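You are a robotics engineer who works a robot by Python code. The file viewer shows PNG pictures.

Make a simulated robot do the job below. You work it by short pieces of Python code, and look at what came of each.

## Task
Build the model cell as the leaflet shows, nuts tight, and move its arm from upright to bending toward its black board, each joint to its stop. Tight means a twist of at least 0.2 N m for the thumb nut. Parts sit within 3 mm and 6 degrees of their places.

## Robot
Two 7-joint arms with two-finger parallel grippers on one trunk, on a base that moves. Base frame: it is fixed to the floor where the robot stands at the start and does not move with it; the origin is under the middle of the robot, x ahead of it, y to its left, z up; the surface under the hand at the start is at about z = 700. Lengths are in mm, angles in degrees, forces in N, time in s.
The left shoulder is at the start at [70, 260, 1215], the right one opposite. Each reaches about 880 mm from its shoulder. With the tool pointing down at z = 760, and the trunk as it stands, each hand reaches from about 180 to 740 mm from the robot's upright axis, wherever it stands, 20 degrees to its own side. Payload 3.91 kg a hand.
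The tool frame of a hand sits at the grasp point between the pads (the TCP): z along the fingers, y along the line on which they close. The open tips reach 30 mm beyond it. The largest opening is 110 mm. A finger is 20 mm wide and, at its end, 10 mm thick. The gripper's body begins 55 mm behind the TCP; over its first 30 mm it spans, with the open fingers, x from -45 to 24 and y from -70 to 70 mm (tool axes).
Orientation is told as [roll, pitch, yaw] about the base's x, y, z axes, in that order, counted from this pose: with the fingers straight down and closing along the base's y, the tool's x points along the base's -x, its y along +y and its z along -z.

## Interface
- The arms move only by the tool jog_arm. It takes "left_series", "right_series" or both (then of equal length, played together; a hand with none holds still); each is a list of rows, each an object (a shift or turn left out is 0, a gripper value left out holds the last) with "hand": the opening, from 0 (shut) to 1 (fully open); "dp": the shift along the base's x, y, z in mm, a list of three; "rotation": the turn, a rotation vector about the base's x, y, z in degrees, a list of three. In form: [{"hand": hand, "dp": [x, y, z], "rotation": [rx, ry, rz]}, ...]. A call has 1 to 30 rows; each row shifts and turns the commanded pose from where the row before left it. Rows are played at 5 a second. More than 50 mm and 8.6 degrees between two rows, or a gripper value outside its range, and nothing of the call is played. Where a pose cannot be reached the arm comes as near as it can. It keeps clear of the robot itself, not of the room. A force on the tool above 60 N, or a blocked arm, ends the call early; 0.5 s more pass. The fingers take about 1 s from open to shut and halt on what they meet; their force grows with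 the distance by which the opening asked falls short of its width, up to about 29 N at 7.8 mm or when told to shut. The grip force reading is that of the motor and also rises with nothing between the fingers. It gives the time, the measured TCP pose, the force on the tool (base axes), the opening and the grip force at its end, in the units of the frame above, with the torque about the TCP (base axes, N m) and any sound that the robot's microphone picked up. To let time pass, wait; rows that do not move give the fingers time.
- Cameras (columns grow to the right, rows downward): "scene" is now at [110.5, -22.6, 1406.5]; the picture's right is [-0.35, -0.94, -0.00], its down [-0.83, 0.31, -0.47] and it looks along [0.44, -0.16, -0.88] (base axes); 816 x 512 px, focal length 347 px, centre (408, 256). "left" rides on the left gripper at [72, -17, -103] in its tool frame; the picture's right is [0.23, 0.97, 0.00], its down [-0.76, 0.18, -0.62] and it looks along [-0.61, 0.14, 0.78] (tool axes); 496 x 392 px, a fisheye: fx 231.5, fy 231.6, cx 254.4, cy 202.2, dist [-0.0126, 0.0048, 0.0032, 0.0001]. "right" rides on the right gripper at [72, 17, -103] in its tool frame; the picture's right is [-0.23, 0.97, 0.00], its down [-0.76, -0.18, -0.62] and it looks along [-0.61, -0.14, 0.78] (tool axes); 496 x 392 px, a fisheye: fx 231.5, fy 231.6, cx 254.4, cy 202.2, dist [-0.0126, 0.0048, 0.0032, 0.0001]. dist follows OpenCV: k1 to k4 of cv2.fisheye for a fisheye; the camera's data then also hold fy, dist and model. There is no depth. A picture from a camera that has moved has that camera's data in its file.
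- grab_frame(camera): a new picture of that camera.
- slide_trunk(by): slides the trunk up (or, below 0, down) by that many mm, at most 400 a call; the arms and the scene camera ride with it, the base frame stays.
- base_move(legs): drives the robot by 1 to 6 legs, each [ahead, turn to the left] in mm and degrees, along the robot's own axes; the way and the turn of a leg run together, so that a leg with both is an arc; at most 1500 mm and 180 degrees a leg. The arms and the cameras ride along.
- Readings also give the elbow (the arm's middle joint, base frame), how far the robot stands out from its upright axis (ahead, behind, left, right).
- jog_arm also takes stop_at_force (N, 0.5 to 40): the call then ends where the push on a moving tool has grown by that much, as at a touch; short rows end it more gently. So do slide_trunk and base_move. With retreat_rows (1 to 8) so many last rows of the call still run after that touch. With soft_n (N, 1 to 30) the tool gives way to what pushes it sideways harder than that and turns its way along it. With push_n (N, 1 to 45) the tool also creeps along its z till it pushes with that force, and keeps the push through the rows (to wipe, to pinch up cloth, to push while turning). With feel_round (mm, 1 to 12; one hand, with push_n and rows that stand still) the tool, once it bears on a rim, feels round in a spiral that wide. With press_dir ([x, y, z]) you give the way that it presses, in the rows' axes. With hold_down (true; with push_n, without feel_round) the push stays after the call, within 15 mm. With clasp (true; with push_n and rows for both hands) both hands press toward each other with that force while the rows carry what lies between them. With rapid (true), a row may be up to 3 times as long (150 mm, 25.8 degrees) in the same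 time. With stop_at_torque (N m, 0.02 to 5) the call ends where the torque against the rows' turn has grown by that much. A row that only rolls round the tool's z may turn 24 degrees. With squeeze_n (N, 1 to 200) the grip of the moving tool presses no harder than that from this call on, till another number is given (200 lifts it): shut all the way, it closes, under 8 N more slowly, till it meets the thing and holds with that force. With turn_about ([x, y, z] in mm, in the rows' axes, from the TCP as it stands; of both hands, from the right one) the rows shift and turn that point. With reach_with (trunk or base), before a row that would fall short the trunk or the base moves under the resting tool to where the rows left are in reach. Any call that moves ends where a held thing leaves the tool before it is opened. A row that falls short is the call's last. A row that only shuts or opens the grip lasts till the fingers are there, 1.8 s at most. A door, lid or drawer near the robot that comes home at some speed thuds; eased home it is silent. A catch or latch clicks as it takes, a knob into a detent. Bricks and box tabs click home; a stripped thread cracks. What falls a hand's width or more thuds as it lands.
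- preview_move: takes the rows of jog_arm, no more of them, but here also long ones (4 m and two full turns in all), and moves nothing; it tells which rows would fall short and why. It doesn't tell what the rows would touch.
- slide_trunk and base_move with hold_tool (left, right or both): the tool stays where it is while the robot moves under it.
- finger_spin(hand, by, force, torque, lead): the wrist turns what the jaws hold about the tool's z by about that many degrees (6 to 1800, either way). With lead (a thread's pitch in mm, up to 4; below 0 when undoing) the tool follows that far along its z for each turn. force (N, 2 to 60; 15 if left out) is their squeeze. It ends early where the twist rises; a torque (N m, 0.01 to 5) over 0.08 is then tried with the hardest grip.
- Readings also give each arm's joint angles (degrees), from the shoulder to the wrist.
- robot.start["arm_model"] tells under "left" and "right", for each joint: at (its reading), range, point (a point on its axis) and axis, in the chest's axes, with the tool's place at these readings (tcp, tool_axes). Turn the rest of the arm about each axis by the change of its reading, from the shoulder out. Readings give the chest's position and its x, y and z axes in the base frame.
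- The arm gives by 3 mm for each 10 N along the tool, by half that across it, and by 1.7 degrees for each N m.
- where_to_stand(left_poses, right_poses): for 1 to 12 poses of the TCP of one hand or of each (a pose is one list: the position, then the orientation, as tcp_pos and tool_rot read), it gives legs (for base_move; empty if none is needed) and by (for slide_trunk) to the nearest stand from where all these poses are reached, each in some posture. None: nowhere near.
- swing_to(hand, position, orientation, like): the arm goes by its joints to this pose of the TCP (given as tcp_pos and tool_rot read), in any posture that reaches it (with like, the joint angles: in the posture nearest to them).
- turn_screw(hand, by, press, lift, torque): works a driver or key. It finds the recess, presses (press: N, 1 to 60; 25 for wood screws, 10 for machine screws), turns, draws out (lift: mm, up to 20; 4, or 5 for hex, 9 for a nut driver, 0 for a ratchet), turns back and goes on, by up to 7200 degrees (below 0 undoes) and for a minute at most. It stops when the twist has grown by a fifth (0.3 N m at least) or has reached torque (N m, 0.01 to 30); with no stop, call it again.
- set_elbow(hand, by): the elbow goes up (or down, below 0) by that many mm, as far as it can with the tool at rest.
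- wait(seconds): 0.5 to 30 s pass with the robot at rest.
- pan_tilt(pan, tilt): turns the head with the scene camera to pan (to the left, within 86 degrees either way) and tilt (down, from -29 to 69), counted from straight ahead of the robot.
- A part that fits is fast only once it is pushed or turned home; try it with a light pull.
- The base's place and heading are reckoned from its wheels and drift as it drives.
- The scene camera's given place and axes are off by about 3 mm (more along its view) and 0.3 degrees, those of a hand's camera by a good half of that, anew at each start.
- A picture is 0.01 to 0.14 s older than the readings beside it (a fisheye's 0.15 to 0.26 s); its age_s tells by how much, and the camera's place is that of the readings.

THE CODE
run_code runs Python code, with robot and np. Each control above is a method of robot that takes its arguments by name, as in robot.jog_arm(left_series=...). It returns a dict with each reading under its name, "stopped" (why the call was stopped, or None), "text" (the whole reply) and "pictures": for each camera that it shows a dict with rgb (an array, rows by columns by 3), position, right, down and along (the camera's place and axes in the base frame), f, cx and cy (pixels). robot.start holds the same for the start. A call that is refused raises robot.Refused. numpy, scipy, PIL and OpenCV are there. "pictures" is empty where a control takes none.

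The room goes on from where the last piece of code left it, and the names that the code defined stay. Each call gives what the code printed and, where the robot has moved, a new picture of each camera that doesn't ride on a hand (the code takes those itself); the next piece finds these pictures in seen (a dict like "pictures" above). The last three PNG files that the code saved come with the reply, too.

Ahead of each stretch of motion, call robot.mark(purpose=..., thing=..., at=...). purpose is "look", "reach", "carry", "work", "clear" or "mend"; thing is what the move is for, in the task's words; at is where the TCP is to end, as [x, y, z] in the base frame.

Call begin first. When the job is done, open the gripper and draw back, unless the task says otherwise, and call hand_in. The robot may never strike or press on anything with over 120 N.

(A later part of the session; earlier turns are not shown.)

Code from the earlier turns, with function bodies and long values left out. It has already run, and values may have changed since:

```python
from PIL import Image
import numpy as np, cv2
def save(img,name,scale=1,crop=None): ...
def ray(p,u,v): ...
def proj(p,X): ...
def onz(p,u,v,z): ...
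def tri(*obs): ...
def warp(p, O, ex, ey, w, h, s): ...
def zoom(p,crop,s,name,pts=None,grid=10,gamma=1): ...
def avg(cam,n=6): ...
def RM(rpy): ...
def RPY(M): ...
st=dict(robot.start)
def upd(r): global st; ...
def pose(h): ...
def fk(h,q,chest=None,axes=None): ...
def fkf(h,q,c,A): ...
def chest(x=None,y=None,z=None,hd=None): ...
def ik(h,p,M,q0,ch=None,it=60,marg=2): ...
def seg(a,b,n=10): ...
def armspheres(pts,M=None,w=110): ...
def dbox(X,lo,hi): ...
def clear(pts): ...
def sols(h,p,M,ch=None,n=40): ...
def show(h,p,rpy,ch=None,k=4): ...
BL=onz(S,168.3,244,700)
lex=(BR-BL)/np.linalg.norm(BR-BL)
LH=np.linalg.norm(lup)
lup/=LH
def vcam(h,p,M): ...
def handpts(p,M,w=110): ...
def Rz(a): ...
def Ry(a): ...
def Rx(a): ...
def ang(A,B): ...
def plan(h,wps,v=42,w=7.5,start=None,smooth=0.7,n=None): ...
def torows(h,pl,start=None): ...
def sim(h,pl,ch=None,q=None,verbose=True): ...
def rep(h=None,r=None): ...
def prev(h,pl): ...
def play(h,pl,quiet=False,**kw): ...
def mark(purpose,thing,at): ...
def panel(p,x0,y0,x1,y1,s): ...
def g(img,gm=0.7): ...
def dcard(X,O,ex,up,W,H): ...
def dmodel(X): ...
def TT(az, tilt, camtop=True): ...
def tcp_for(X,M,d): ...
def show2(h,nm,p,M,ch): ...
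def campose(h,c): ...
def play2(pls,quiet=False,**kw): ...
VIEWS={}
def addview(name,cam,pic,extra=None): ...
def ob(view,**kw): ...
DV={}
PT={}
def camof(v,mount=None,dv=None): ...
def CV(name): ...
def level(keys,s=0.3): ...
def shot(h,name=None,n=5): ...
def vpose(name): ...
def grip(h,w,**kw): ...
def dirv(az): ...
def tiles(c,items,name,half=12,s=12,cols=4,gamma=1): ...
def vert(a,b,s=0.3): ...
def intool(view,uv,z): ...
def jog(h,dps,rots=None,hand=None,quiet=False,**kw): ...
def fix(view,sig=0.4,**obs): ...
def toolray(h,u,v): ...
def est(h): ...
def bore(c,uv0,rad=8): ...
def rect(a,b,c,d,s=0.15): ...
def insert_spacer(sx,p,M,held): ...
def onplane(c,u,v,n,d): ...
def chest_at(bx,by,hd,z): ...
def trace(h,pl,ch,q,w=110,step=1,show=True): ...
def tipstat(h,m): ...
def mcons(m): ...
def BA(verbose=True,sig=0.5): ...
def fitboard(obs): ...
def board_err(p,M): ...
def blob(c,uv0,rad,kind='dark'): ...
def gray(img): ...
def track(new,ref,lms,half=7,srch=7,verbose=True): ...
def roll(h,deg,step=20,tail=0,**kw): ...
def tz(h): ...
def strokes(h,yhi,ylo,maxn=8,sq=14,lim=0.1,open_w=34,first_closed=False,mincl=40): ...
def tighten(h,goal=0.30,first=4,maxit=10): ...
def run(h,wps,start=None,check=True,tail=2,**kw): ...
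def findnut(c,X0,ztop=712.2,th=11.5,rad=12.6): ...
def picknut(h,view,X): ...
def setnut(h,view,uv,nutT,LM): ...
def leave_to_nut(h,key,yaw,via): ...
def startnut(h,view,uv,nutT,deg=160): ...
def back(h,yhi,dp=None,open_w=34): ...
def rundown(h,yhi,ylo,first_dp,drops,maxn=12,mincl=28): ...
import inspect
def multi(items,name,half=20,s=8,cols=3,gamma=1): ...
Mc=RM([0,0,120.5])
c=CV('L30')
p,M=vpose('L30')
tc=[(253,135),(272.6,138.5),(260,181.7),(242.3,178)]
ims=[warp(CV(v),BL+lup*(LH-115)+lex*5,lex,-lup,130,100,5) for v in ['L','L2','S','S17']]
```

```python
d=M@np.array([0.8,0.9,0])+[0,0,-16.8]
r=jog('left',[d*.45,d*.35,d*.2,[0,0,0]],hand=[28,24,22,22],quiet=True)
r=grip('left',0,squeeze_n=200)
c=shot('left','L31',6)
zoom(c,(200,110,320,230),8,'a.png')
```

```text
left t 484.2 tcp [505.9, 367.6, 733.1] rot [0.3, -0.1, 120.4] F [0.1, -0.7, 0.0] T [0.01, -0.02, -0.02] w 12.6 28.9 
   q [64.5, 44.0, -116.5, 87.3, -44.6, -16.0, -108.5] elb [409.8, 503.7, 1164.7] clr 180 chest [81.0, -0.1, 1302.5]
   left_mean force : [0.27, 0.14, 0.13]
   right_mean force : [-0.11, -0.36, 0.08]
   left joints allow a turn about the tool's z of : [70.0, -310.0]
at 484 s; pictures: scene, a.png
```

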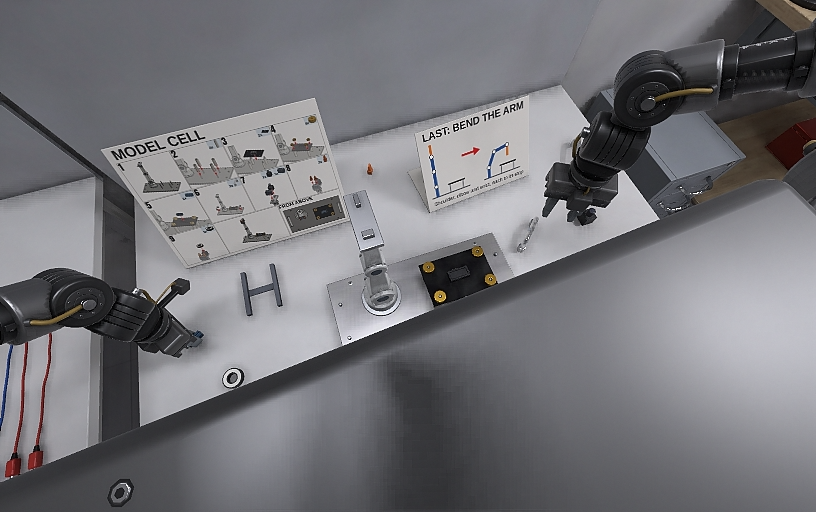

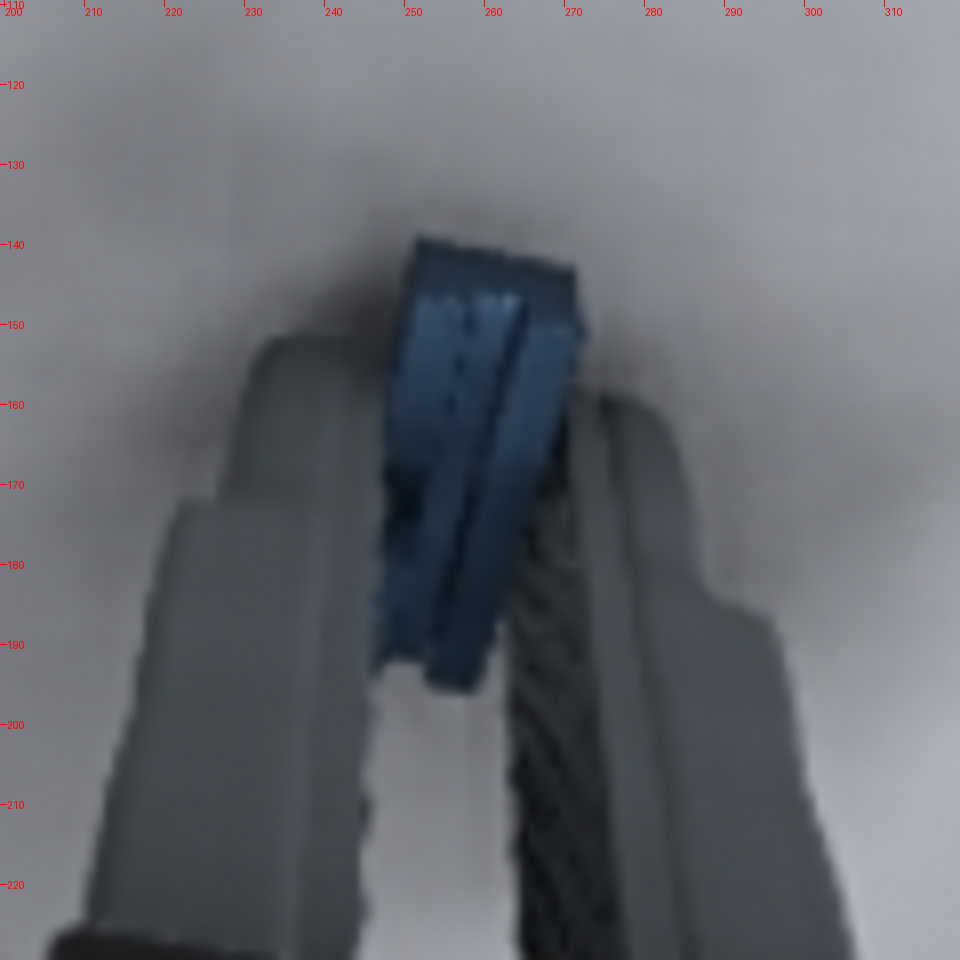

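```python
p,M=vpose('L31');print(p,RPY(M), est('left')[0])
B_=[intool('L31',u,700) for u in [(251.5,139.3),(271.2,143.0)]];print(B_)
for z in (711.5,712.5,713.5):print(z,[intool('L31',u,z).round(1) for u in [(250.3,146.3),(272.5,150.3),(259,196.3)]])
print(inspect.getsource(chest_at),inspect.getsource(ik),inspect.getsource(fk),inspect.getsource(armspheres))
print({k:v for k,v in st.items() if k not in('pictures','text')})
```

```text
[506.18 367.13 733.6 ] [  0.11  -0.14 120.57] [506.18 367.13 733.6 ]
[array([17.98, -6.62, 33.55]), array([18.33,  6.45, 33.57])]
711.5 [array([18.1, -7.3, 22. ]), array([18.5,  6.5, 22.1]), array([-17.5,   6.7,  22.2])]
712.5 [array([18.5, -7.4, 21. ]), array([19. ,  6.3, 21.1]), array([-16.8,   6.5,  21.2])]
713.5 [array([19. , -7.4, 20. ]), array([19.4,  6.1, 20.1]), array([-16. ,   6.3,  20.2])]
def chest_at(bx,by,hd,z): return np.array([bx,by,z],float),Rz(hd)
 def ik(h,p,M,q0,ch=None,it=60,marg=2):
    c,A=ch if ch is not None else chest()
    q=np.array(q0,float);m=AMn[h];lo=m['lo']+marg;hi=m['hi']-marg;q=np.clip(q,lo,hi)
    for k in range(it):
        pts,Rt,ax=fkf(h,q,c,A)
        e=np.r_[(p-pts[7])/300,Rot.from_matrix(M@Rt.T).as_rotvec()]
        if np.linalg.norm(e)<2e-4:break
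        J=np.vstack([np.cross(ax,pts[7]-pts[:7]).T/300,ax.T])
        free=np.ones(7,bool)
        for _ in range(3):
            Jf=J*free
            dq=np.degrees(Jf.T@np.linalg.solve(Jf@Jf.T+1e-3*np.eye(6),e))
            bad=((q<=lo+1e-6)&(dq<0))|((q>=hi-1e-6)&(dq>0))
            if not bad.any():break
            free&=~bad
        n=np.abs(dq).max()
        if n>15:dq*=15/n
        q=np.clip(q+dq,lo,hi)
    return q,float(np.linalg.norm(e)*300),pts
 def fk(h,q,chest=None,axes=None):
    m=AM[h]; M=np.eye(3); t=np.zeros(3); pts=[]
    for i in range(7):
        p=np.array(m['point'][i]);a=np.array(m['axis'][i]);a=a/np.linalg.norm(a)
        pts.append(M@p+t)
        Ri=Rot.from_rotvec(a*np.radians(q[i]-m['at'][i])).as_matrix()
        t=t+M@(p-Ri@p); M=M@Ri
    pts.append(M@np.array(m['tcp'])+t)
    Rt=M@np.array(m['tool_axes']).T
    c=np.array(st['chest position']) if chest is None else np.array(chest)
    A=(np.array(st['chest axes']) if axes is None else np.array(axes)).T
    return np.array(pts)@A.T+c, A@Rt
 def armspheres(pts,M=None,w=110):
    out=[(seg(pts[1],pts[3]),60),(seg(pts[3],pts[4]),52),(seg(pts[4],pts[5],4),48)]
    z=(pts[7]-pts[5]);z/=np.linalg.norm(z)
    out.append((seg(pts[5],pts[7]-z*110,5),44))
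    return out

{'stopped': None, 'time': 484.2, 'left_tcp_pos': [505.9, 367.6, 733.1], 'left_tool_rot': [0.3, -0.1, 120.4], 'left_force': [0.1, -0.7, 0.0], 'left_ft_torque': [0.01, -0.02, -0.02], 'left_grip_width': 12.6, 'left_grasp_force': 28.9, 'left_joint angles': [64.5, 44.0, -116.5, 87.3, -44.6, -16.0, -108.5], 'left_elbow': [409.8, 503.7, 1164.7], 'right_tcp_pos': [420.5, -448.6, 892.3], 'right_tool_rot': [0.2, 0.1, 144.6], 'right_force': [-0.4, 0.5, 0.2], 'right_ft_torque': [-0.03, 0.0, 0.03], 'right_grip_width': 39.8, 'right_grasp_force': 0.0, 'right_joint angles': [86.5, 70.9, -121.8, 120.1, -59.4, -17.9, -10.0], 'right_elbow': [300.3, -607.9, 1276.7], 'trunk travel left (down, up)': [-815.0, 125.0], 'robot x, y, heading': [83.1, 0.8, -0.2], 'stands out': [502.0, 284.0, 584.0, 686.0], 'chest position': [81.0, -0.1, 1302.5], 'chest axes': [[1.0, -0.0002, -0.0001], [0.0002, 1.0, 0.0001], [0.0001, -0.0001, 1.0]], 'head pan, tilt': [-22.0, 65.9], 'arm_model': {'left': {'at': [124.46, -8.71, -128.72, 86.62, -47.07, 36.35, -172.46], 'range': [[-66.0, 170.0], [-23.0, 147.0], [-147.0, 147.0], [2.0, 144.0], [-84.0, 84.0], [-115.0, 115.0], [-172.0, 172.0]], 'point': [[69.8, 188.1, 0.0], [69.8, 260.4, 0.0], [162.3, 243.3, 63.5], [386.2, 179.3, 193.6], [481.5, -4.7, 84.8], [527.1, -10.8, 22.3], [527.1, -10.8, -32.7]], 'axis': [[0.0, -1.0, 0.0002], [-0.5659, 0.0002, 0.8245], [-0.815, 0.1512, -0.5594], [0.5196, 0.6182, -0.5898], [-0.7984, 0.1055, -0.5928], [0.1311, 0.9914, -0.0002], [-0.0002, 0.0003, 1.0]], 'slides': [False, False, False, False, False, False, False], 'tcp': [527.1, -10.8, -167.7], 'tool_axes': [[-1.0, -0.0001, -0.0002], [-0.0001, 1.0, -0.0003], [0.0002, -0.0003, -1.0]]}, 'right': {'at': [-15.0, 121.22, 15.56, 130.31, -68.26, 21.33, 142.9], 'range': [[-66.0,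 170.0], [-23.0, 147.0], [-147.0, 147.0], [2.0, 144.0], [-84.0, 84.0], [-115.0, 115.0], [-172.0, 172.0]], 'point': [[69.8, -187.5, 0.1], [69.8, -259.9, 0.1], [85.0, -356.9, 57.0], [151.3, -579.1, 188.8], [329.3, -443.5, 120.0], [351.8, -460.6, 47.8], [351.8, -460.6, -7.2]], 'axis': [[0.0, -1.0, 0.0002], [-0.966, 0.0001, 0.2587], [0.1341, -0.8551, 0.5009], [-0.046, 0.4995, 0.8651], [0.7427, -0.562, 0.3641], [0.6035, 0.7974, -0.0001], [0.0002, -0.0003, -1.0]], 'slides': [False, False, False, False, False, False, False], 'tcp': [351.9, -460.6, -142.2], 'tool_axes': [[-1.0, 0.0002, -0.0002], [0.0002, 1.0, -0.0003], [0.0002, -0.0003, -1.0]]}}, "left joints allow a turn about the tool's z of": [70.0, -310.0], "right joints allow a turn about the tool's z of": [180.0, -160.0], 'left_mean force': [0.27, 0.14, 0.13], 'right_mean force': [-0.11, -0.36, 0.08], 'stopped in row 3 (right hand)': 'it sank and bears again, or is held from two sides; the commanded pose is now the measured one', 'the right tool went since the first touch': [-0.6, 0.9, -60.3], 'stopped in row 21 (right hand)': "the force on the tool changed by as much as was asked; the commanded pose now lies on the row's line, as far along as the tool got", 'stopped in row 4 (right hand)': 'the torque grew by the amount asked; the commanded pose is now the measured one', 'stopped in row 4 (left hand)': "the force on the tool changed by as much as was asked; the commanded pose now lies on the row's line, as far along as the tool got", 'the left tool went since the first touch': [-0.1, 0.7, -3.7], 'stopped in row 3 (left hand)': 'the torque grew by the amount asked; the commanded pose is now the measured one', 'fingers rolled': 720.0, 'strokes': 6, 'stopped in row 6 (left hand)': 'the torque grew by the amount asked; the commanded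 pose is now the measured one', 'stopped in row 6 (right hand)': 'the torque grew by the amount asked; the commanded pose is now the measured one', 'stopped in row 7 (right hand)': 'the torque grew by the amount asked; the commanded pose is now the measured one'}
at 484 s; pictures: none, as the robot has not moved
```

```python
q0=np.array(st['left_joint angles']);qr=np.array(st['right_joint angles'])
def turnsim(h,q,z,hd0,hd1,w=20,bx=81,by=0):
    out=[]
    for hd in np.linspace(hd0,hd1,23):
        c,A=chest_at(bx,by,hd,z);pts,Rt,ax=fkf(h,q,c,A)
        out.append((hd,clear(pts),dmodel(handpts(pts[7],Rt,w)).min(),pts[7],pts[3]))
    return out
for P1,yaw,ztr in [([470,355,862],120.5,1383),([470,355,800],135,1383),([480,350,800],140,1400),([490,360,790],140,1420),([470,355,862],140,1383)]:
    pl=plan('left',[([506,367,770],None,None),(P1,RM([0,0,yaw]),None)])
    o=trace('left',pl,chest(),q0,20,show=False);q1=o[-1][1]
    t=turnsim('left',q1,ztr,0,-55)
    print(P1,yaw,ztr,'q',q1.round(),'e',round(o[-1][2],1),'turn clr',round(min(x[1] for x in t)),round(min(x[2] for x in t)),'end',t[-1][3].round(),t[-1][4].round())
    Mz=RM([0,0,yaw-55]);Mp=RM([0,0,86.5])
    pl=plan('left',[([520,-205,862],Mp,None),([402,-226,850],Mp,None),([402,-226,814],Mp,None)],start=(t[-1][3],Mz,20))
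    o=trace('left',pl,chest_at(81,0,-55,ztr),q1,20,show=False)
    print('    carry clr',round(min(x[3] for x in o)),round(min(x[4] for x in o)),'err',round(max(x[2] for x in o),1),o[-1][1].round(),o[-1][5].round())
t=turnsim('right',qr,1383,0,-55,40);print([x[3].round() for x in t[::7]],[x[4].round() for x in t[::7]])
```

```text
[470, 355, 862] 120.5 1383 q [  78.   53. -114.  115.  -61.  -20.  -91.] e 0.0 turn clr 65 36 end [ 595. -115.  943.] [ 707.   59. 1320.]
    carry clr 60 38 err 0.0 [  60.   17. -113.   94.  -59.  -31.  -54.] [ 584. -117. 1188.]
[470, 355, 800] 135 1383 q [  69.   51. -113.  106.  -54.  -23.  -84.] e 0.0 turn clr 61 64 end [ 595. -115.  881.] [ 697.   52. 1279.]
    carry clr 56 40 err 0.0 [  59.   18. -112.   94.  -60.  -31.  -55.] [ 584. -114. 1185.]
[480, 350, 800] 140 1400 q [  69.   49. -112.  104.  -55.  -22.  -79.] e 0.0 turn clr 65 61 end [ 597. -126.  898.] [ 696.   45. 1294.]
    carry clr 62 42 err 0.0 [  58.   17. -112.   91.  -58.  -31.  -58.] [ 579. -110. 1192.]
[490, 360, 790] 140 1420 q [  68.   49. -112.  100.  -54.  -20.  -83.] e 0.0 turn clr 80 65 end [ 611. -128.  908.] [ 695.   45. 1310.]
    carry clr 61 51 err 0.0 [  55.   17. -112.   86.  -55.  -31.  -62.] [ 571. -106. 1200.]
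[470, 355, 862] 140 1383 q [  77.   54. -112.  115.  -63.  -20.  -72.] e 0.0 turn clr 65 37 end [ 595. -115.  943.] [ 707.   63. 1314.]
    carry clr 60 31 err 0.0 [  60.   17. -112.   94.  -60.  -31.  -55.] [ 584. -116. 1187.]
[array([ 418., -448.,  971.]), array([ 268., -529.,  971.]), array([ 100., -561.,  971.]), array([ -69., -540.,  971.])] [array([ 298., -609., 1358.]), array([ 105., -646., 1358.]), array([ -90., -623., 1358.]), array([-270., -543., 1358.])]
at 484 s; pictures: none, as the robot has not moved
```

```python
mark('carry','chip',[402,-226,814])
r=run('left',[([505,366,765],None,None),([487,357,797],RM([0,0,139]),None)],v=30,tail=0)
r=upd(robot.slide_trunk(by=98));rep('left',r)
c=shot('left',None,2);zoom(c,(200,110,320,230),5,'a.png')
t=turnsim('left',np.array(st['left_joint angles']),st['chest position'][2],0,-55);print(round(min(x[1] for x in t)),round(min(x[2] for x in t)),t[-1][3])
if min(x[1] for x in t)>50 and min(x[2] for x in t)>45 and st['left_grip_width']>11:
    r=upd(robot.base_move(legs=[[0,-55]]));rep('left',r)
    r=upd(robot.pan_tilt(pan=28,tilt=66));print(st['robot x, y, heading'])
```

```text
sim 6 rows; arm clr 183 hand clr 124 err 0.0 [  69.   50. -112.  102.  -55.  -21.  -82.] [ 397.  529. 1196.]
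left t 485.9 tcp [486.4, 356.2, 799.8] rot [-0.1, 0.3, 138.9] F [-0.2, 0.2, 0.0] T [0.01, 0.02, -0.02] w 12.6 29.0 
   q [68.7, 49.9, -111.7, 102.5, -54.6, -21.2, -82.5] elb [393.4, 528.9, 1195.5] clr 225 chest [81.0, -0.0, 1302.5]
   left joints allow a turn about the tool's z of : [100.0, -260.0]
left t 487.7 tcp [488.0, 356.2, 895.1] rot [-0.1, 0.3, 138.8] F [-0.4, -0.2, -0.8] T [-0.04, 0.04, -0.02] w 12.6 28.9 
   q [69.0, 49.4, -112.7, 101.9, -53.7, -20.9, -82.7] elb [398.5, 530.4, 1297.6] clr 263 chest [82.3, -1.0, 1402.9]
74 71 [ 606.2  -127.95  894.54]
left t 490.8 tcp [607.7, -128.9, 895.5] rot [-0.1, 0.2, 83.9] F [-1.1, 0.1, -0.1] T [-0.02, 0.03, 0.01] w 12.6 29.2 
   q [68.9, 49.5, -112.7, 102.0, -53.8, -21.0, -82.6] elb [696.6, 44.4, 1297.4] clr 78 chest [82.8, -1.0, 1402.9]
[80.6, -1.9, -54.8]
at 492 s; pictures: scene, a.png
```

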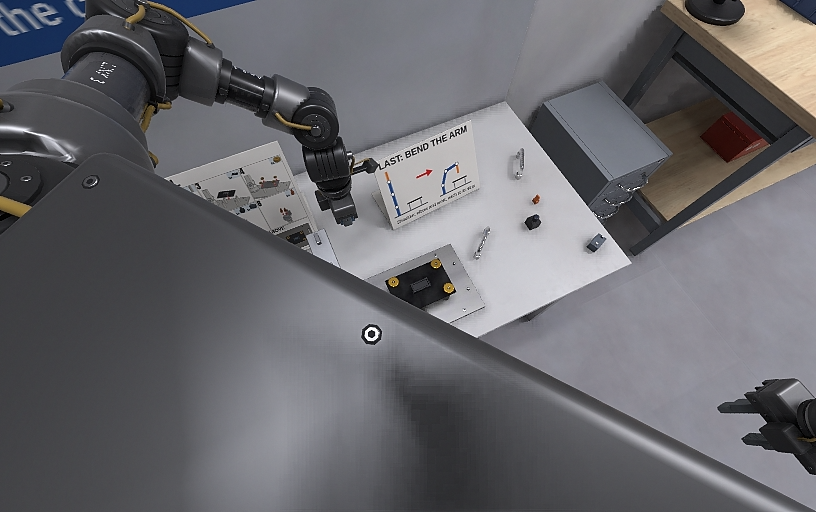

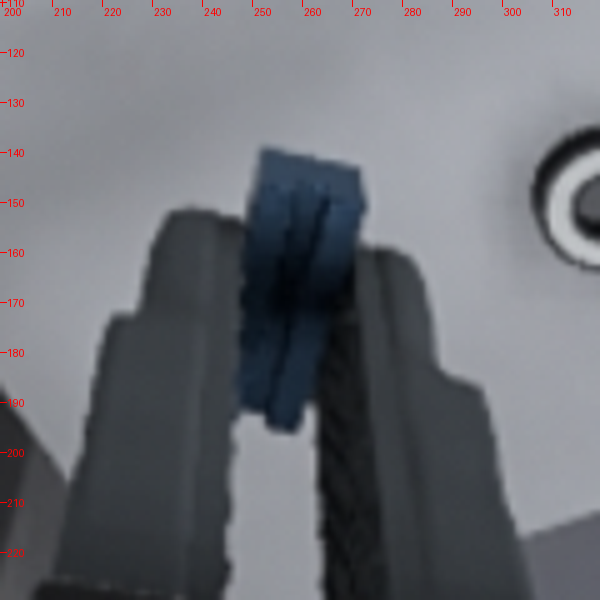

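```python
Mp=RM([0,0,86.5])
r=run('left',[([520,-205,880],Mp,None),([415,-226,866],Mp,None),([402,-226,850],Mp,None,20)],v=40)
c=shot('left','L32',6)
save(c['rgb'],'a.png',2)
zoom(c,(200,70,320,200),8,'b.png',gamma=0.6)
```

```text
sim 9 rows; arm clr 68 hand clr 50 err 0.0 [  61.   18. -111.   97.  -63.  -31.  -52.] [ 590. -118. 1214.]
left t 494.6 tcp [402.9, -224.0, 849.7] rot [0.0, 0.3, 86.1] F [0.3, -0.8, -0.4] T [0.0, 0.01, 0.01] w 12.6 29.0 
   q [60.5, 18.4, -110.7, 97.3, -62.6, -31.6, -52.6] elb [588.0, -112.8, 1215.8] clr 82 chest [82.0, -1.3, 1403.3]
   left_mean force : [0.18, 0.06, -0.4]
   right_mean force : [0.38, -0.27, 0.07]
   left joints allow a turn about the tool's z of : [130.0, -230.0]
at 495 s; pictures: scene, a.png, b.png
```

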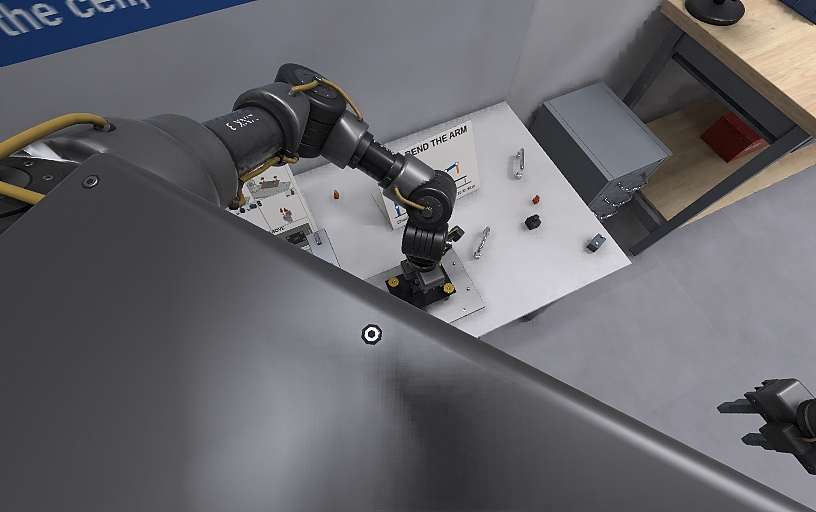

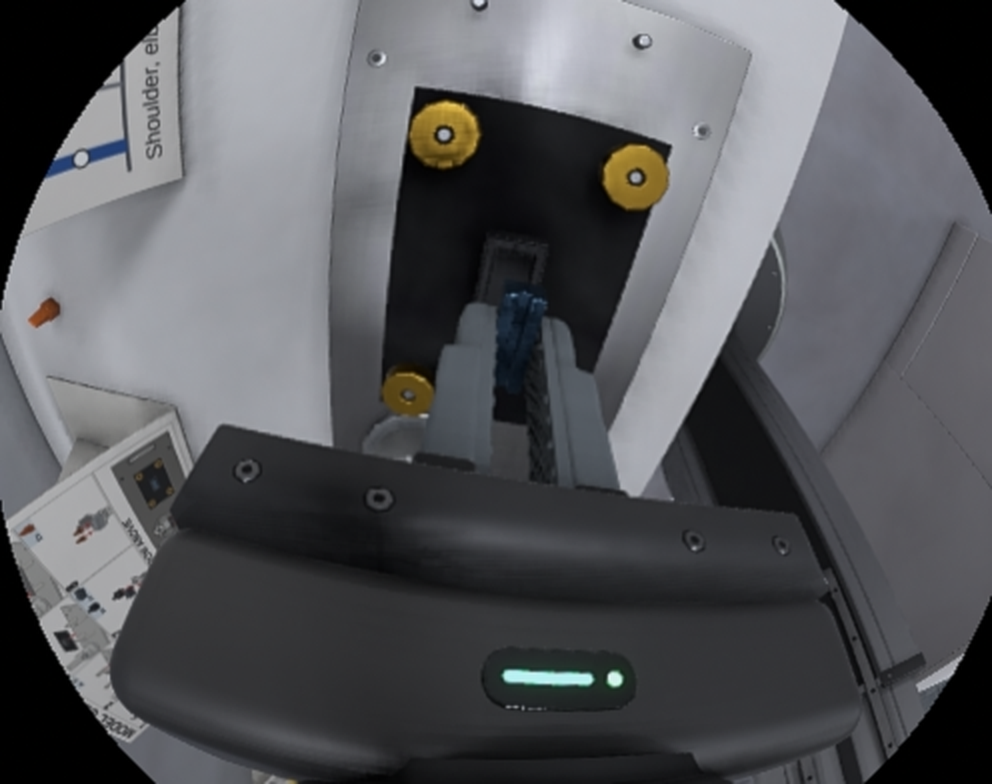

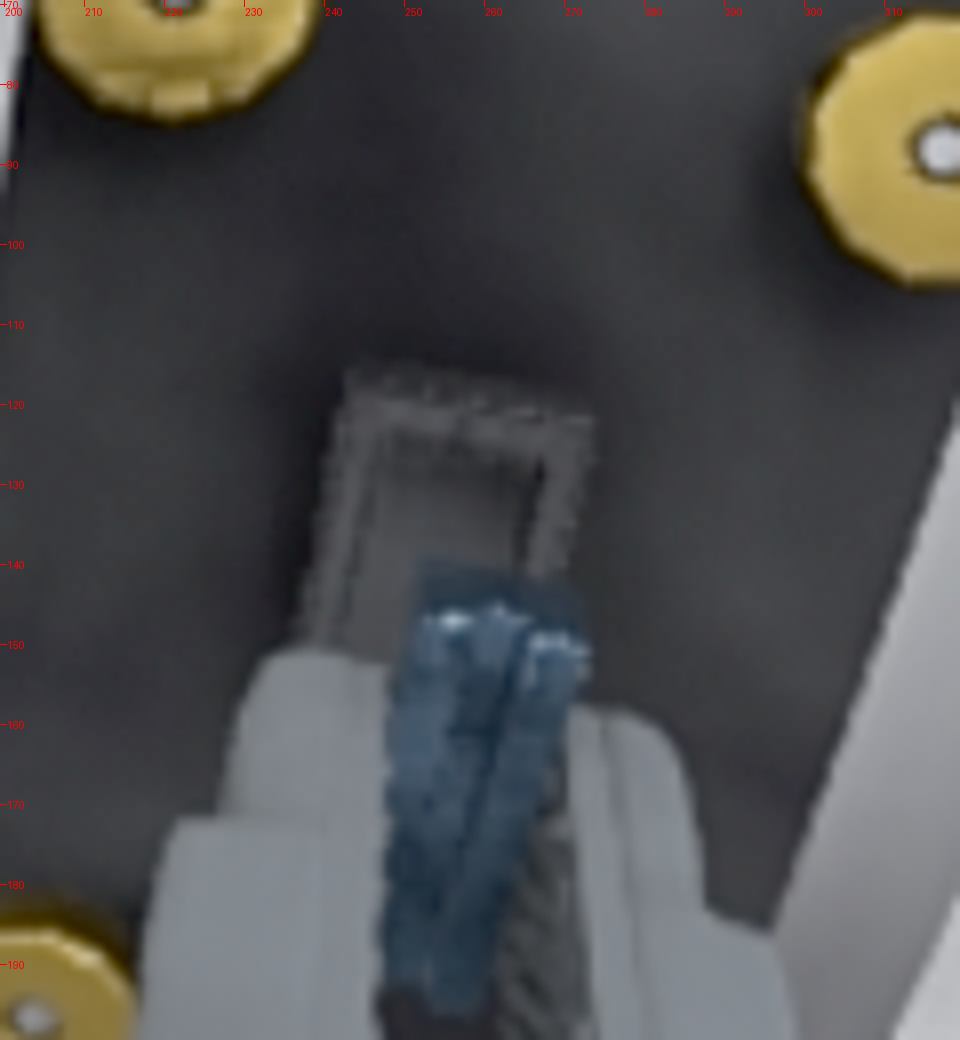

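```python
c=CV('L32')
def bright(c,u,v,r=3):
    g=c['rgb'].astype(float).min(2);u=np.array([u,v],float)
    for _ in range(4):
        yy,xx=np.mgrid[int(u[1])-r-1:int(u[1])+r+3,int(u[0])-r-1:int(u[0])+r+3];m=((xx-u[0])**2+(yy-u[1])**2<=r*r+1)
        w=g[yy,xx]*m;w=np.clip(w-0.5*w.max(),0,None);u=np.array([(w*xx).sum(),(w*yy).sum()])/w.sum()
    return u
o={'stud_FR_t':bright(c,221.5,67),'stud_NR_t':bright(c,317.3,88),'stud_FL_t':bright(c,203.5,196.7,2)}
print(o,{k:PT[k] for k in o})
VIEWS['L32']['sig']=[4,4,2,.15,.15,.4]
p,M=fix('L32',**{k:tuple(v) for k,v in o.items()});print(p,RPY(M),VIEWS['L32']['p'])
c=CV('L32')
for z in (782,784,786):
    print(z,[onz(c,*u,z).round(1) for u in [(247,123.2),(267.3,126.8),(241.8,148),(265,140)]])
# rim height by triangulation
print(tri((CV('R29'),340,64.5),(CV('R28s'),127,165.2)),tri((CV('R29'),281,99.5),(CV('R28s'),127,165.2)),tri((CV('R29'),281,99.5),(CV('R28s'),173.5,188.3)),tri((CV('R29'),340,64.5),(CV('R28s'),173.5,188.3)))
for v in ('R29','R28s','L25'):print(v,DV.get(v),CV(v)['position'])
print([onz(CV('R28s'),*u,784).round(1) for u in [(127,165.2),(173.5,188.3),(132,148.5)]])
print([onz(CV('R29'),*u,784).round(1) for u in [(263.5,76),(324,39.5),(340,64.5),(281,99.5)]])
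```

```text
{'stud_FR_t': array([221.61,  66.87]), 'stud_NR_t': array([317.4 ,  88.29]), 'stud_FL_t': array([203.66, 196.8 ])} {'stud_FR_t': array([ 433.05, -285.53,  786.34]), 'stud_NR_t': array([ 362.87, -281.86,  786.36]), 'stud_FL_t': array([ 439.52, -169.58,  786.33])}
fix L32 [-2.77 -1.96 -0.99 -0.03  0.02 -0.26] res [-0.   0.1  0.1  0.  -0.1 -0.2]
[ 400.07 -225.9   849.39] [-0.02  0.05 85.93] [ 402.85 -223.94  850.38]
782 [array([ 409.1, -243.3,  782. ]), array([ 393. , -242.8,  782. ]), array([ 410.3, -221.3,  782. ]), array([ 392.8, -231.2,  782. ])]
784 [array([ 409.2, -244. ,  784. ]), array([ 393.2, -243.5,  784. ]), array([ 410.3, -222.2,  784. ]), array([ 393. , -232.1,  784. ])]
786 [array([ 409.2, -244.7,  786. ]), array([ 393.5, -244.2,  786. ]), array([ 410.4, -223.1,  786. ]), array([ 393.3, -232.9,  786. ])]
(array([ 398.02, -241.05,  800.7 ]), [0.5, 0.38]) (array([ 396.53, -223.21,  808.66]), [35.52, 26.13]) (array([ 400.02, -207.68,  800.41]), [0.75, 0.56]) (array([ 398.22, -222.72,  809.38]), [36.22, 26.7])
R29 None [ 427.75 -214.23  908.54]
R28s None [ 306.73 -202.91  913.58]
L25 [-3.44 -1.58  0.17  0.08 -0.25 -0.06] [ 426.13 -326.02  914.03]
[array([ 411.5, -246.4,  784. ]), array([ 413.6, -208. ,  784. ]), array([ 396.6, -245.6,  784. ])]
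[array([ 411.9, -208. ,  784. ]), array([ 409.5, -246. ,  784. ]), array([ 393.4, -245.5,  784. ]), array([ 395.8, -207.1,  784. ])]
at 495 s; pictures: none, as the robot has not moved
```

```python
for v in ('R29','R28s','R26s','L14'):
    c=CV(v);print(v,{k:proj(c,PT[k]).round(1).tolist() for k in ['stud_FR_t','stud_NR_t','stud_FL_t','stud_NL_t']},DV.get(v))
ims=[Image.fromarray(CV(v)['rgb']).resize((744,588)) for v in ('R29','R28s','R26s','L14')]
Image.fromarray(np.vstack([np.hstack(ims[:2]),np.hstack(ims[2:])])).save('a.png')
zoom(CV('L14'),(238,104,300,178),12,'b.png',gamma=0.55)
```

```text
R29 {'stud_FR_t': [356.8, -29.9], 'stud_NR_t': [412.2, 80.7], 'stud_FL_t': [174.6, 87.2], 'stud_NL_t': [253.1, 174.3]} None
R28s {'stud_FR_t': [80.8, 169.9], 'stud_NR_t': [96.7, 85.8], 'stud_FL_t': [208.2, 232.2], 'stud_NL_t': [256.1, 167.0]} None
R26s {'stud_FR_t': [255.7, 165.5], 'stud_NR_t': [285.5, 54.5], 'stud_FL_t': [396.2, 198.1], 'stud_NL_t': [438.5, 121.5]} None
L14 {'stud_FR_t': [241.7, 61.9], 'stud_NR_t': [336.3, 88.2], 'stud_FL_t': [215.4, 194.2], 'stud_NL_t': [289.2, 207.7]} [-3.04 -1.03 -2.07  0.02  0.04 -0.06]
at 495 s; pictures: a.png, b.png
```

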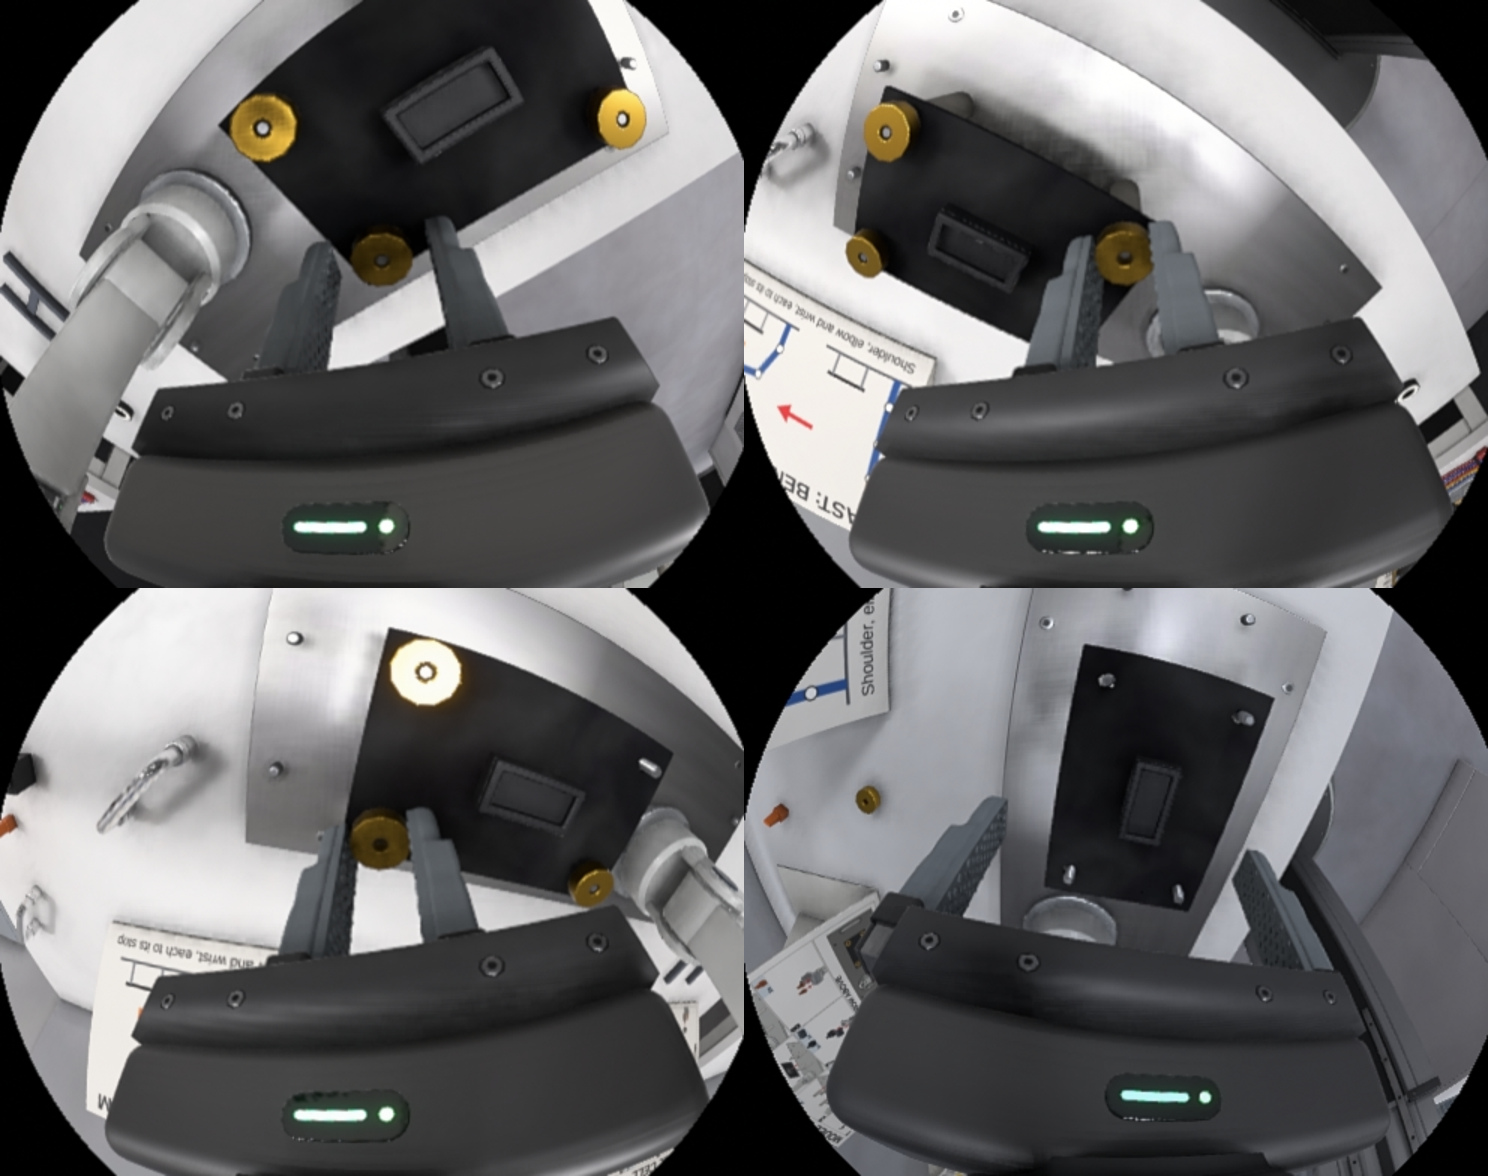

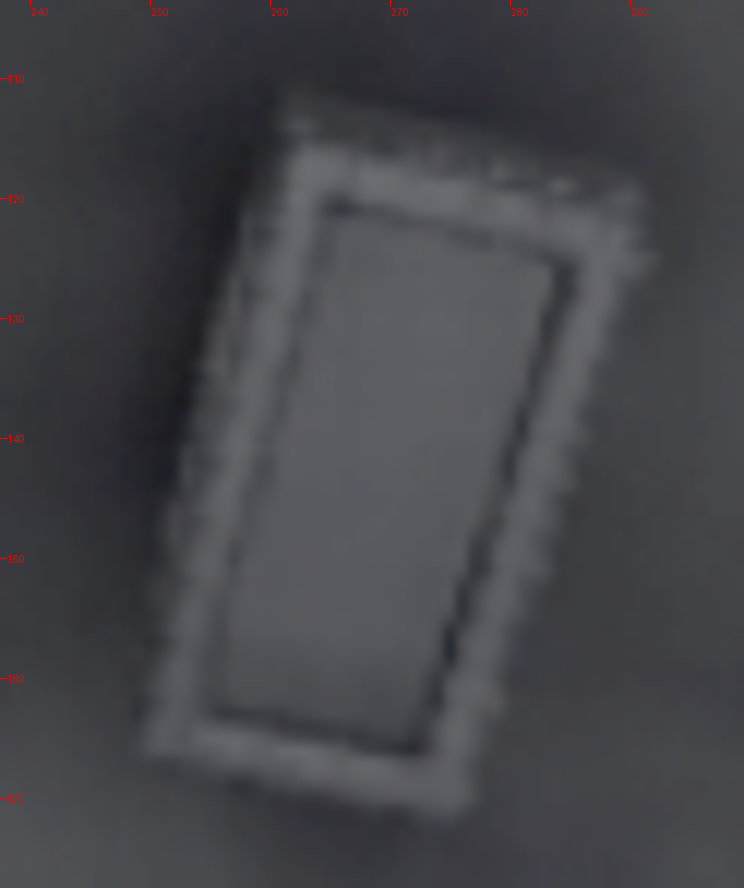

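```python
c=CV('R29');o={'stud_NR_t':bright(c,415.3,79.3,2),'stud_FL_t':bright(c,174.5,85,3),'stud_NL_t':(254,173.6)};VIEWS['R29']['sig']=[3,3,2,.15,.15,.3];fix('R29',**{k:tuple(v) for k,v in o.items()})
c=CV('R28s');o={'stud_NR_t':bright(c,94.3,87.6,2),'stud_FR_t':bright(c,79,171,2),'stud_NL_t':(253.6,171)};VIEWS['R28s']['sig']=[3,3,2,.15,.15,.3];fix('R28s',**{k:tuple(v) for k,v in o.items()})
print(tri((CV('R29'),324,39.5),(CV('R28s'),127,165.2),(CV('L32'),247,123.2)),tri((CV('R29'),263.5,76),(CV('R28s'),173.5,188.3)),tri((CV('R29'),340,64.5),(CV('R28s'),132,148.5),(CV('L32'),267.3,126.8)))
for z in (783,785):
    print(z,np.mean([onz(CV('R29'),*u,z) for u in [(263.5,76),(324,39.5),(340,64.5),(281,99.5)]],0), np.mean([onz(CV('L14'),*u,z) for u in [(264,120.3),(285.8,125),(273.3,166.8),(254.3,163.6)]],0))
```

```text
fix R29 [-0.56  1.21 -1.22  0.03  0.01 -0.05] res [-0.1  0.   0.  -0.1  0.   0.1]
fix R28s [-2.32  0.52 -1.45 -0.09 -0.07  0.52] res [ 0.3  0.2 -0.4  0.3  0.1 -0.5]
(array([ 408.99, -244.53,  784.33]), [0.36, 0.83, 0.57]) (array([ 411.32, -206.95,  783.13]), [0.27, 0.19]) (array([ 393.37, -243.9 ,  785.13]), [0.35, 0.3, 0.03])
783 [ 402.07 -225.42  783.  ] [ 401.27 -223.94  783.  ]
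785 [ 402.47 -225.22  785.  ] [ 401.57 -224.81  785.  ]
at 495 s; pictures: none, as the robot has not moved
```

```python
d=np.array([2.1,1.0,-25.5])
r=jog('left',[d*.4,d*.4,d*.2],rots=[[0,0,.35],[0,0,.35],[0,0,0]],quiet=True)
r=jog('left',[[0,0,-2]]*7,stop_at_force=5)
c=shot('left','L33',6);zoom(c,(215,110,305,210),10,'a.png',gamma=0.6)
o={'stud_FR_t':bright(c,*proj(c,PT['stud_FR_t']+[2.8,2,1])),'stud_NR_t':bright(c,*proj(c,PT['stud_NR_t']+[2.8,2,1]))};VIEWS['L33']['sig']=[4,4,2,.15,.15,.4]
print(fix('L33',**{k:tuple(v) for k,v in o.items()})[0])
```

```text
left t 496.8 tcp [402.3, -223.7, 821.2] rot [0.0, 0.0, 87.2] F [-0.1, 1.7, 0.4] T [0.03, 0.01, 0.02] w 12.6 28.6 
   q [57.6, 17.7, -111.5, 91.5, -58.4, -31.5, -57.0] elb [579.1, -110.4, 1195.7] clr 65 chest [81.9, -1.2, 1403.3]
STOPPED stopped in row 4 (left hand): the force on the tool changed by as much as was asked; the commanded pose now lies on the row's line, as far along as the tool got
   left joints allow a turn about the tool's z of : [130.0, -250.0]
   stopped in row 4 (left hand) : the force on the tool changed by as much as was asked; the commanded pose now lies on the row's line, as far along as the tool got
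fix L33 [-2.33 -2.12 -1.36  0.01  0.   -0.06] res [ 0.1 -0.  -0.1 -0. ]
[ 400.62 -226.05  820.43]
at 497 s; pictures: scene, a.png
```

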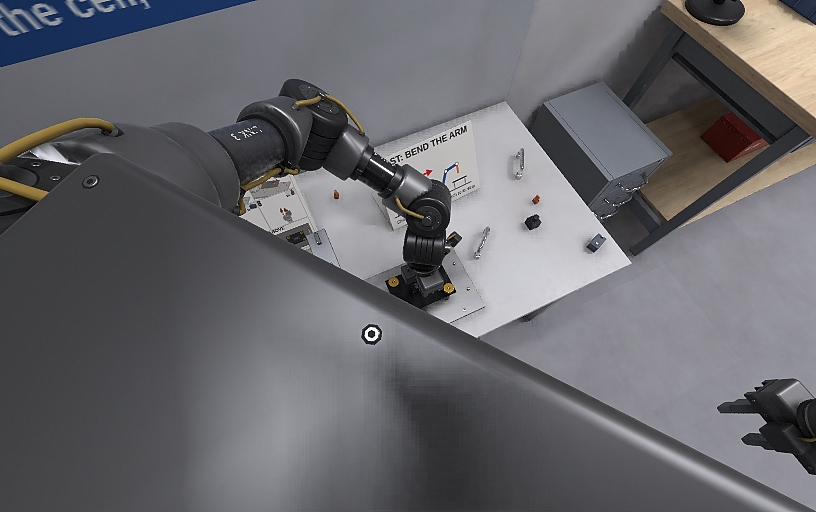

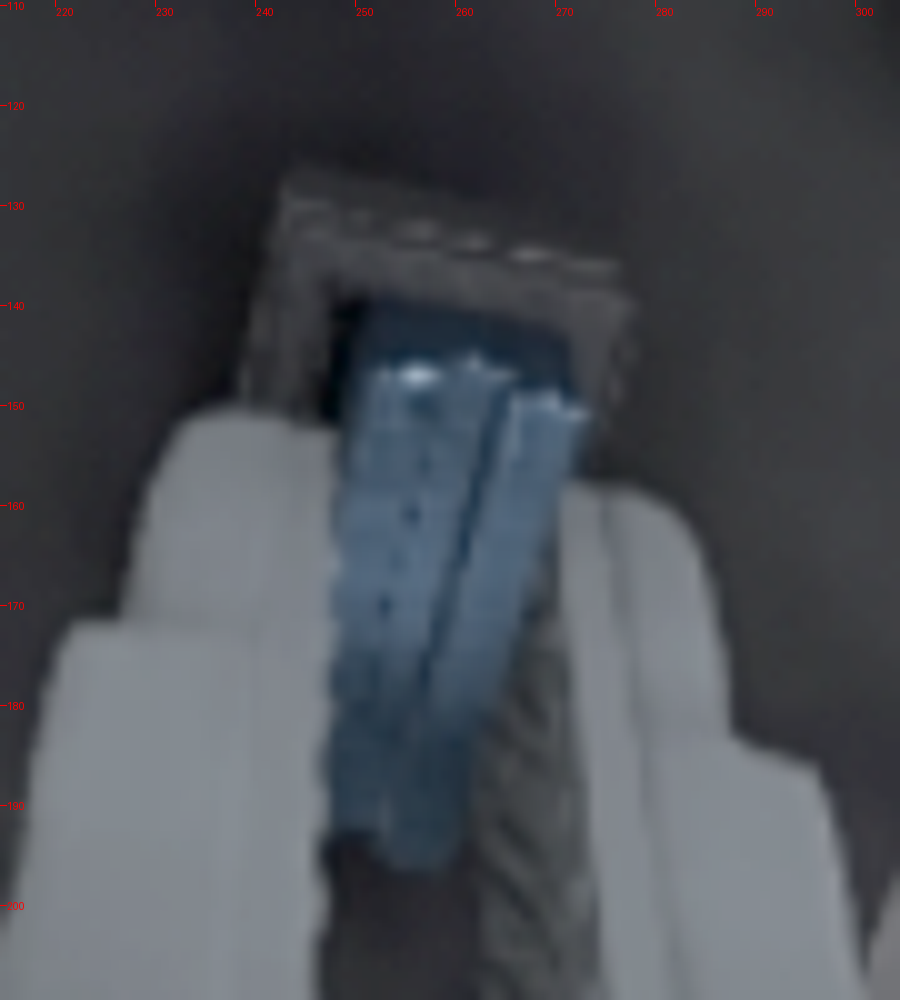

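```python
mark('work','chip',[404,-223,815])
r=jog('left',[[1.4,1.1,0.3],[0,0,0]],quiet=True)
r=jog('left',[[0,0,0]]*8,push_n=8,press_dir=[0,0,-1])
def loc(name,h,keys,off,r=3):
    c=shot(h,name,6);o={}
    for k in keys:o[k]=tuple(bright(c,*proj(c,PT[k]+np.array(off)),r))
    VIEWS[name]['sig']=[4,4,2,.15,.15,.4]
    p,M=fix(name,**o);print('pose',p,RPY(M));return p,M
loc('L34','left',['stud_FR_t','stud_NR_t'],[2.5,2,1])
zoom(CV('L34'),(215,110,305,210),10,'a.png',gamma=0.6)
```

```text
left t 499.3 tcp [404.6, -222.4, 817.6] rot [0.0, 0.0, 87.1] F [1.3, 1.0, 8.0] T [0.02, -0.01, 0.03] w 12.6 29.2 
   q [57.3, 17.9, -111.6, 91.0, -57.8, -31.5, -57.8] elb [583.2, -106.9, 1198.3] clr 62 chest [82.4, -0.5, 1403.7]
   left_mean force : [0.45, 0.95, 5.12]
   right_mean force : [0.05, -0.16, -0.23]
   left joints allow a turn about the tool's z of : [130.0, -250.0]
fix L34 [-2.45 -2.34 -0.49  0.    0.   -0.12] res [ 0. -0. -0.  0.]
pose [ 402.61 -224.86  817.37] [-0.13 -0.14 87.14]
at 499 s; pictures: scene, a.png
```

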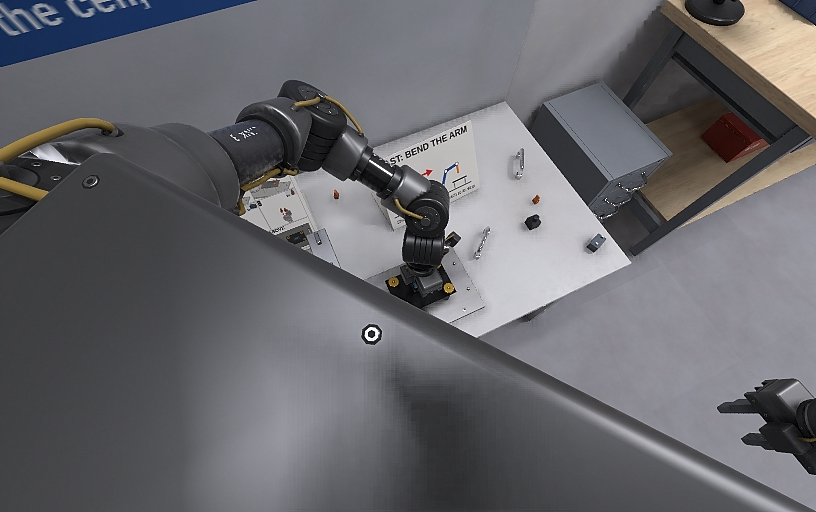

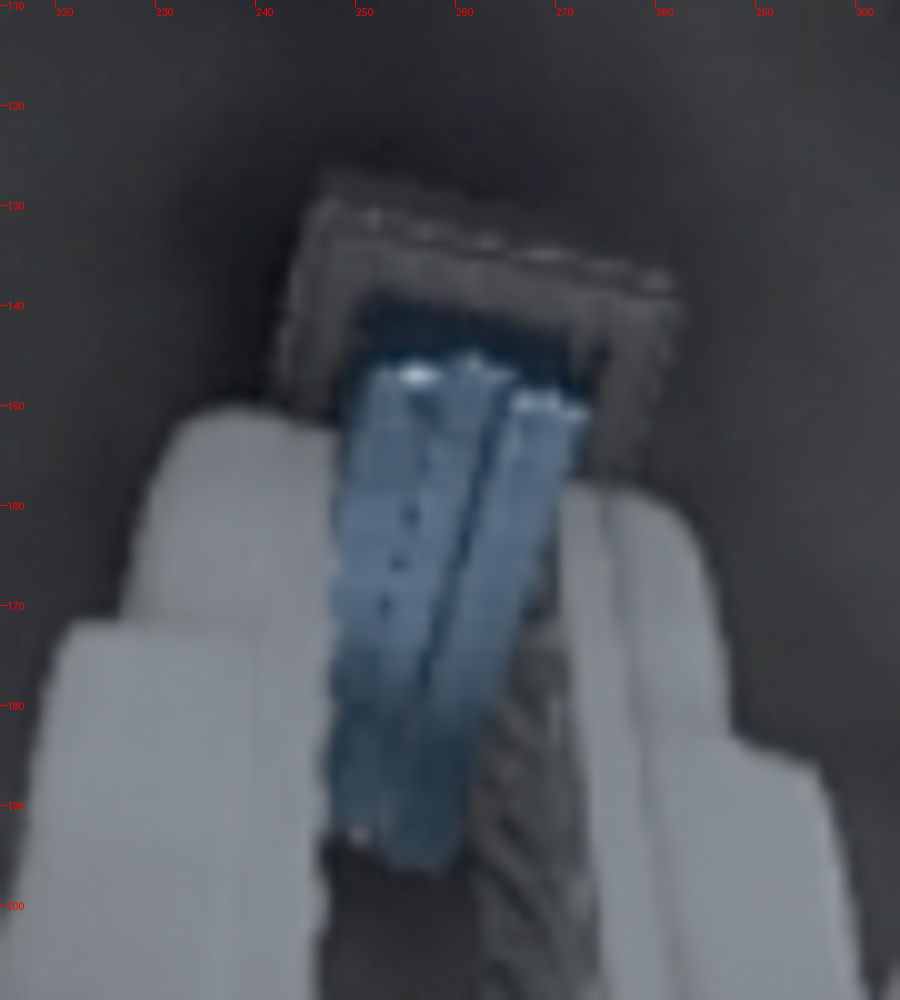

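```python
r=jog('left',[[0,0,0]]*8,push_n=20,press_dir=[0,0,-1]);print(r['text'][-600:])
loc('L35','left',['stud_FR_t','stud_NR_t'],[2.5,2,1])
zoom(CV('L35'),(215,110,305,210),10,'a.png',gamma=0.6)
```

```text
left t 501.1 tcp [404.6, -222.4, 817.6] rot [0.0, 0.0, 87.1] F [0.8, 2.8, 21.0] T [0.11, 0.04, 0.03] w 12.6 28.5 
   q [57.3, 17.9, -111.5, 90.8, -57.8, -31.4, -57.9] elb [582.3, -107.2, 1195.4] clr 62 chest [81.5, 1.0, 1404.3]
   left_mean force : [1.37, 2.47, 18.36]
   right_mean force : [0.01, -0.09, 0.01]
   left joints allow a turn about the tool's z of : [130.0, -250.0]
t_force: [0.2, -0.6, -0.3]
right_mean force: [0.01, -0.09, 0.01]
right_ft_torque: [-0.02, -0.03, 0.0]
right_grip_width: 39.8
right_grasp_force: 0.1
right_joint angles: [85.6, 70.8, -121.4, 119.6, -59.0, -18.2, -10.0]
right_elbow: [-293.3, -525.1, 1379.7]
left joints allow a turn about the tool's z of: [130.0, -250.0]
trunk travel left (down, up): [-914.0, 26.0]
robot x, y, heading: [80.6, -1.9, -54.8]
stands out: [469.0, 284.0, 423.0, 686.0]
chest position: [81.5, 1.0, 1404.3]
chest axes: [[0.5729, -0.8196, 0.0011], [0.8196, 0.5729, 0.0002], [-0.0008, 0.0007, 1.0]]
head pan, tilt: [27.9, 65.9]
fix L35 [-2.42 -2.32 -0.44  0.    0.   -0.14] res [ 0.  -0.1 -0.   0. ]
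pose [ 402.65 -224.88  817.43] [-0.14 -0.15 87.13]
at 501 s; pictures: scene, a.png
```

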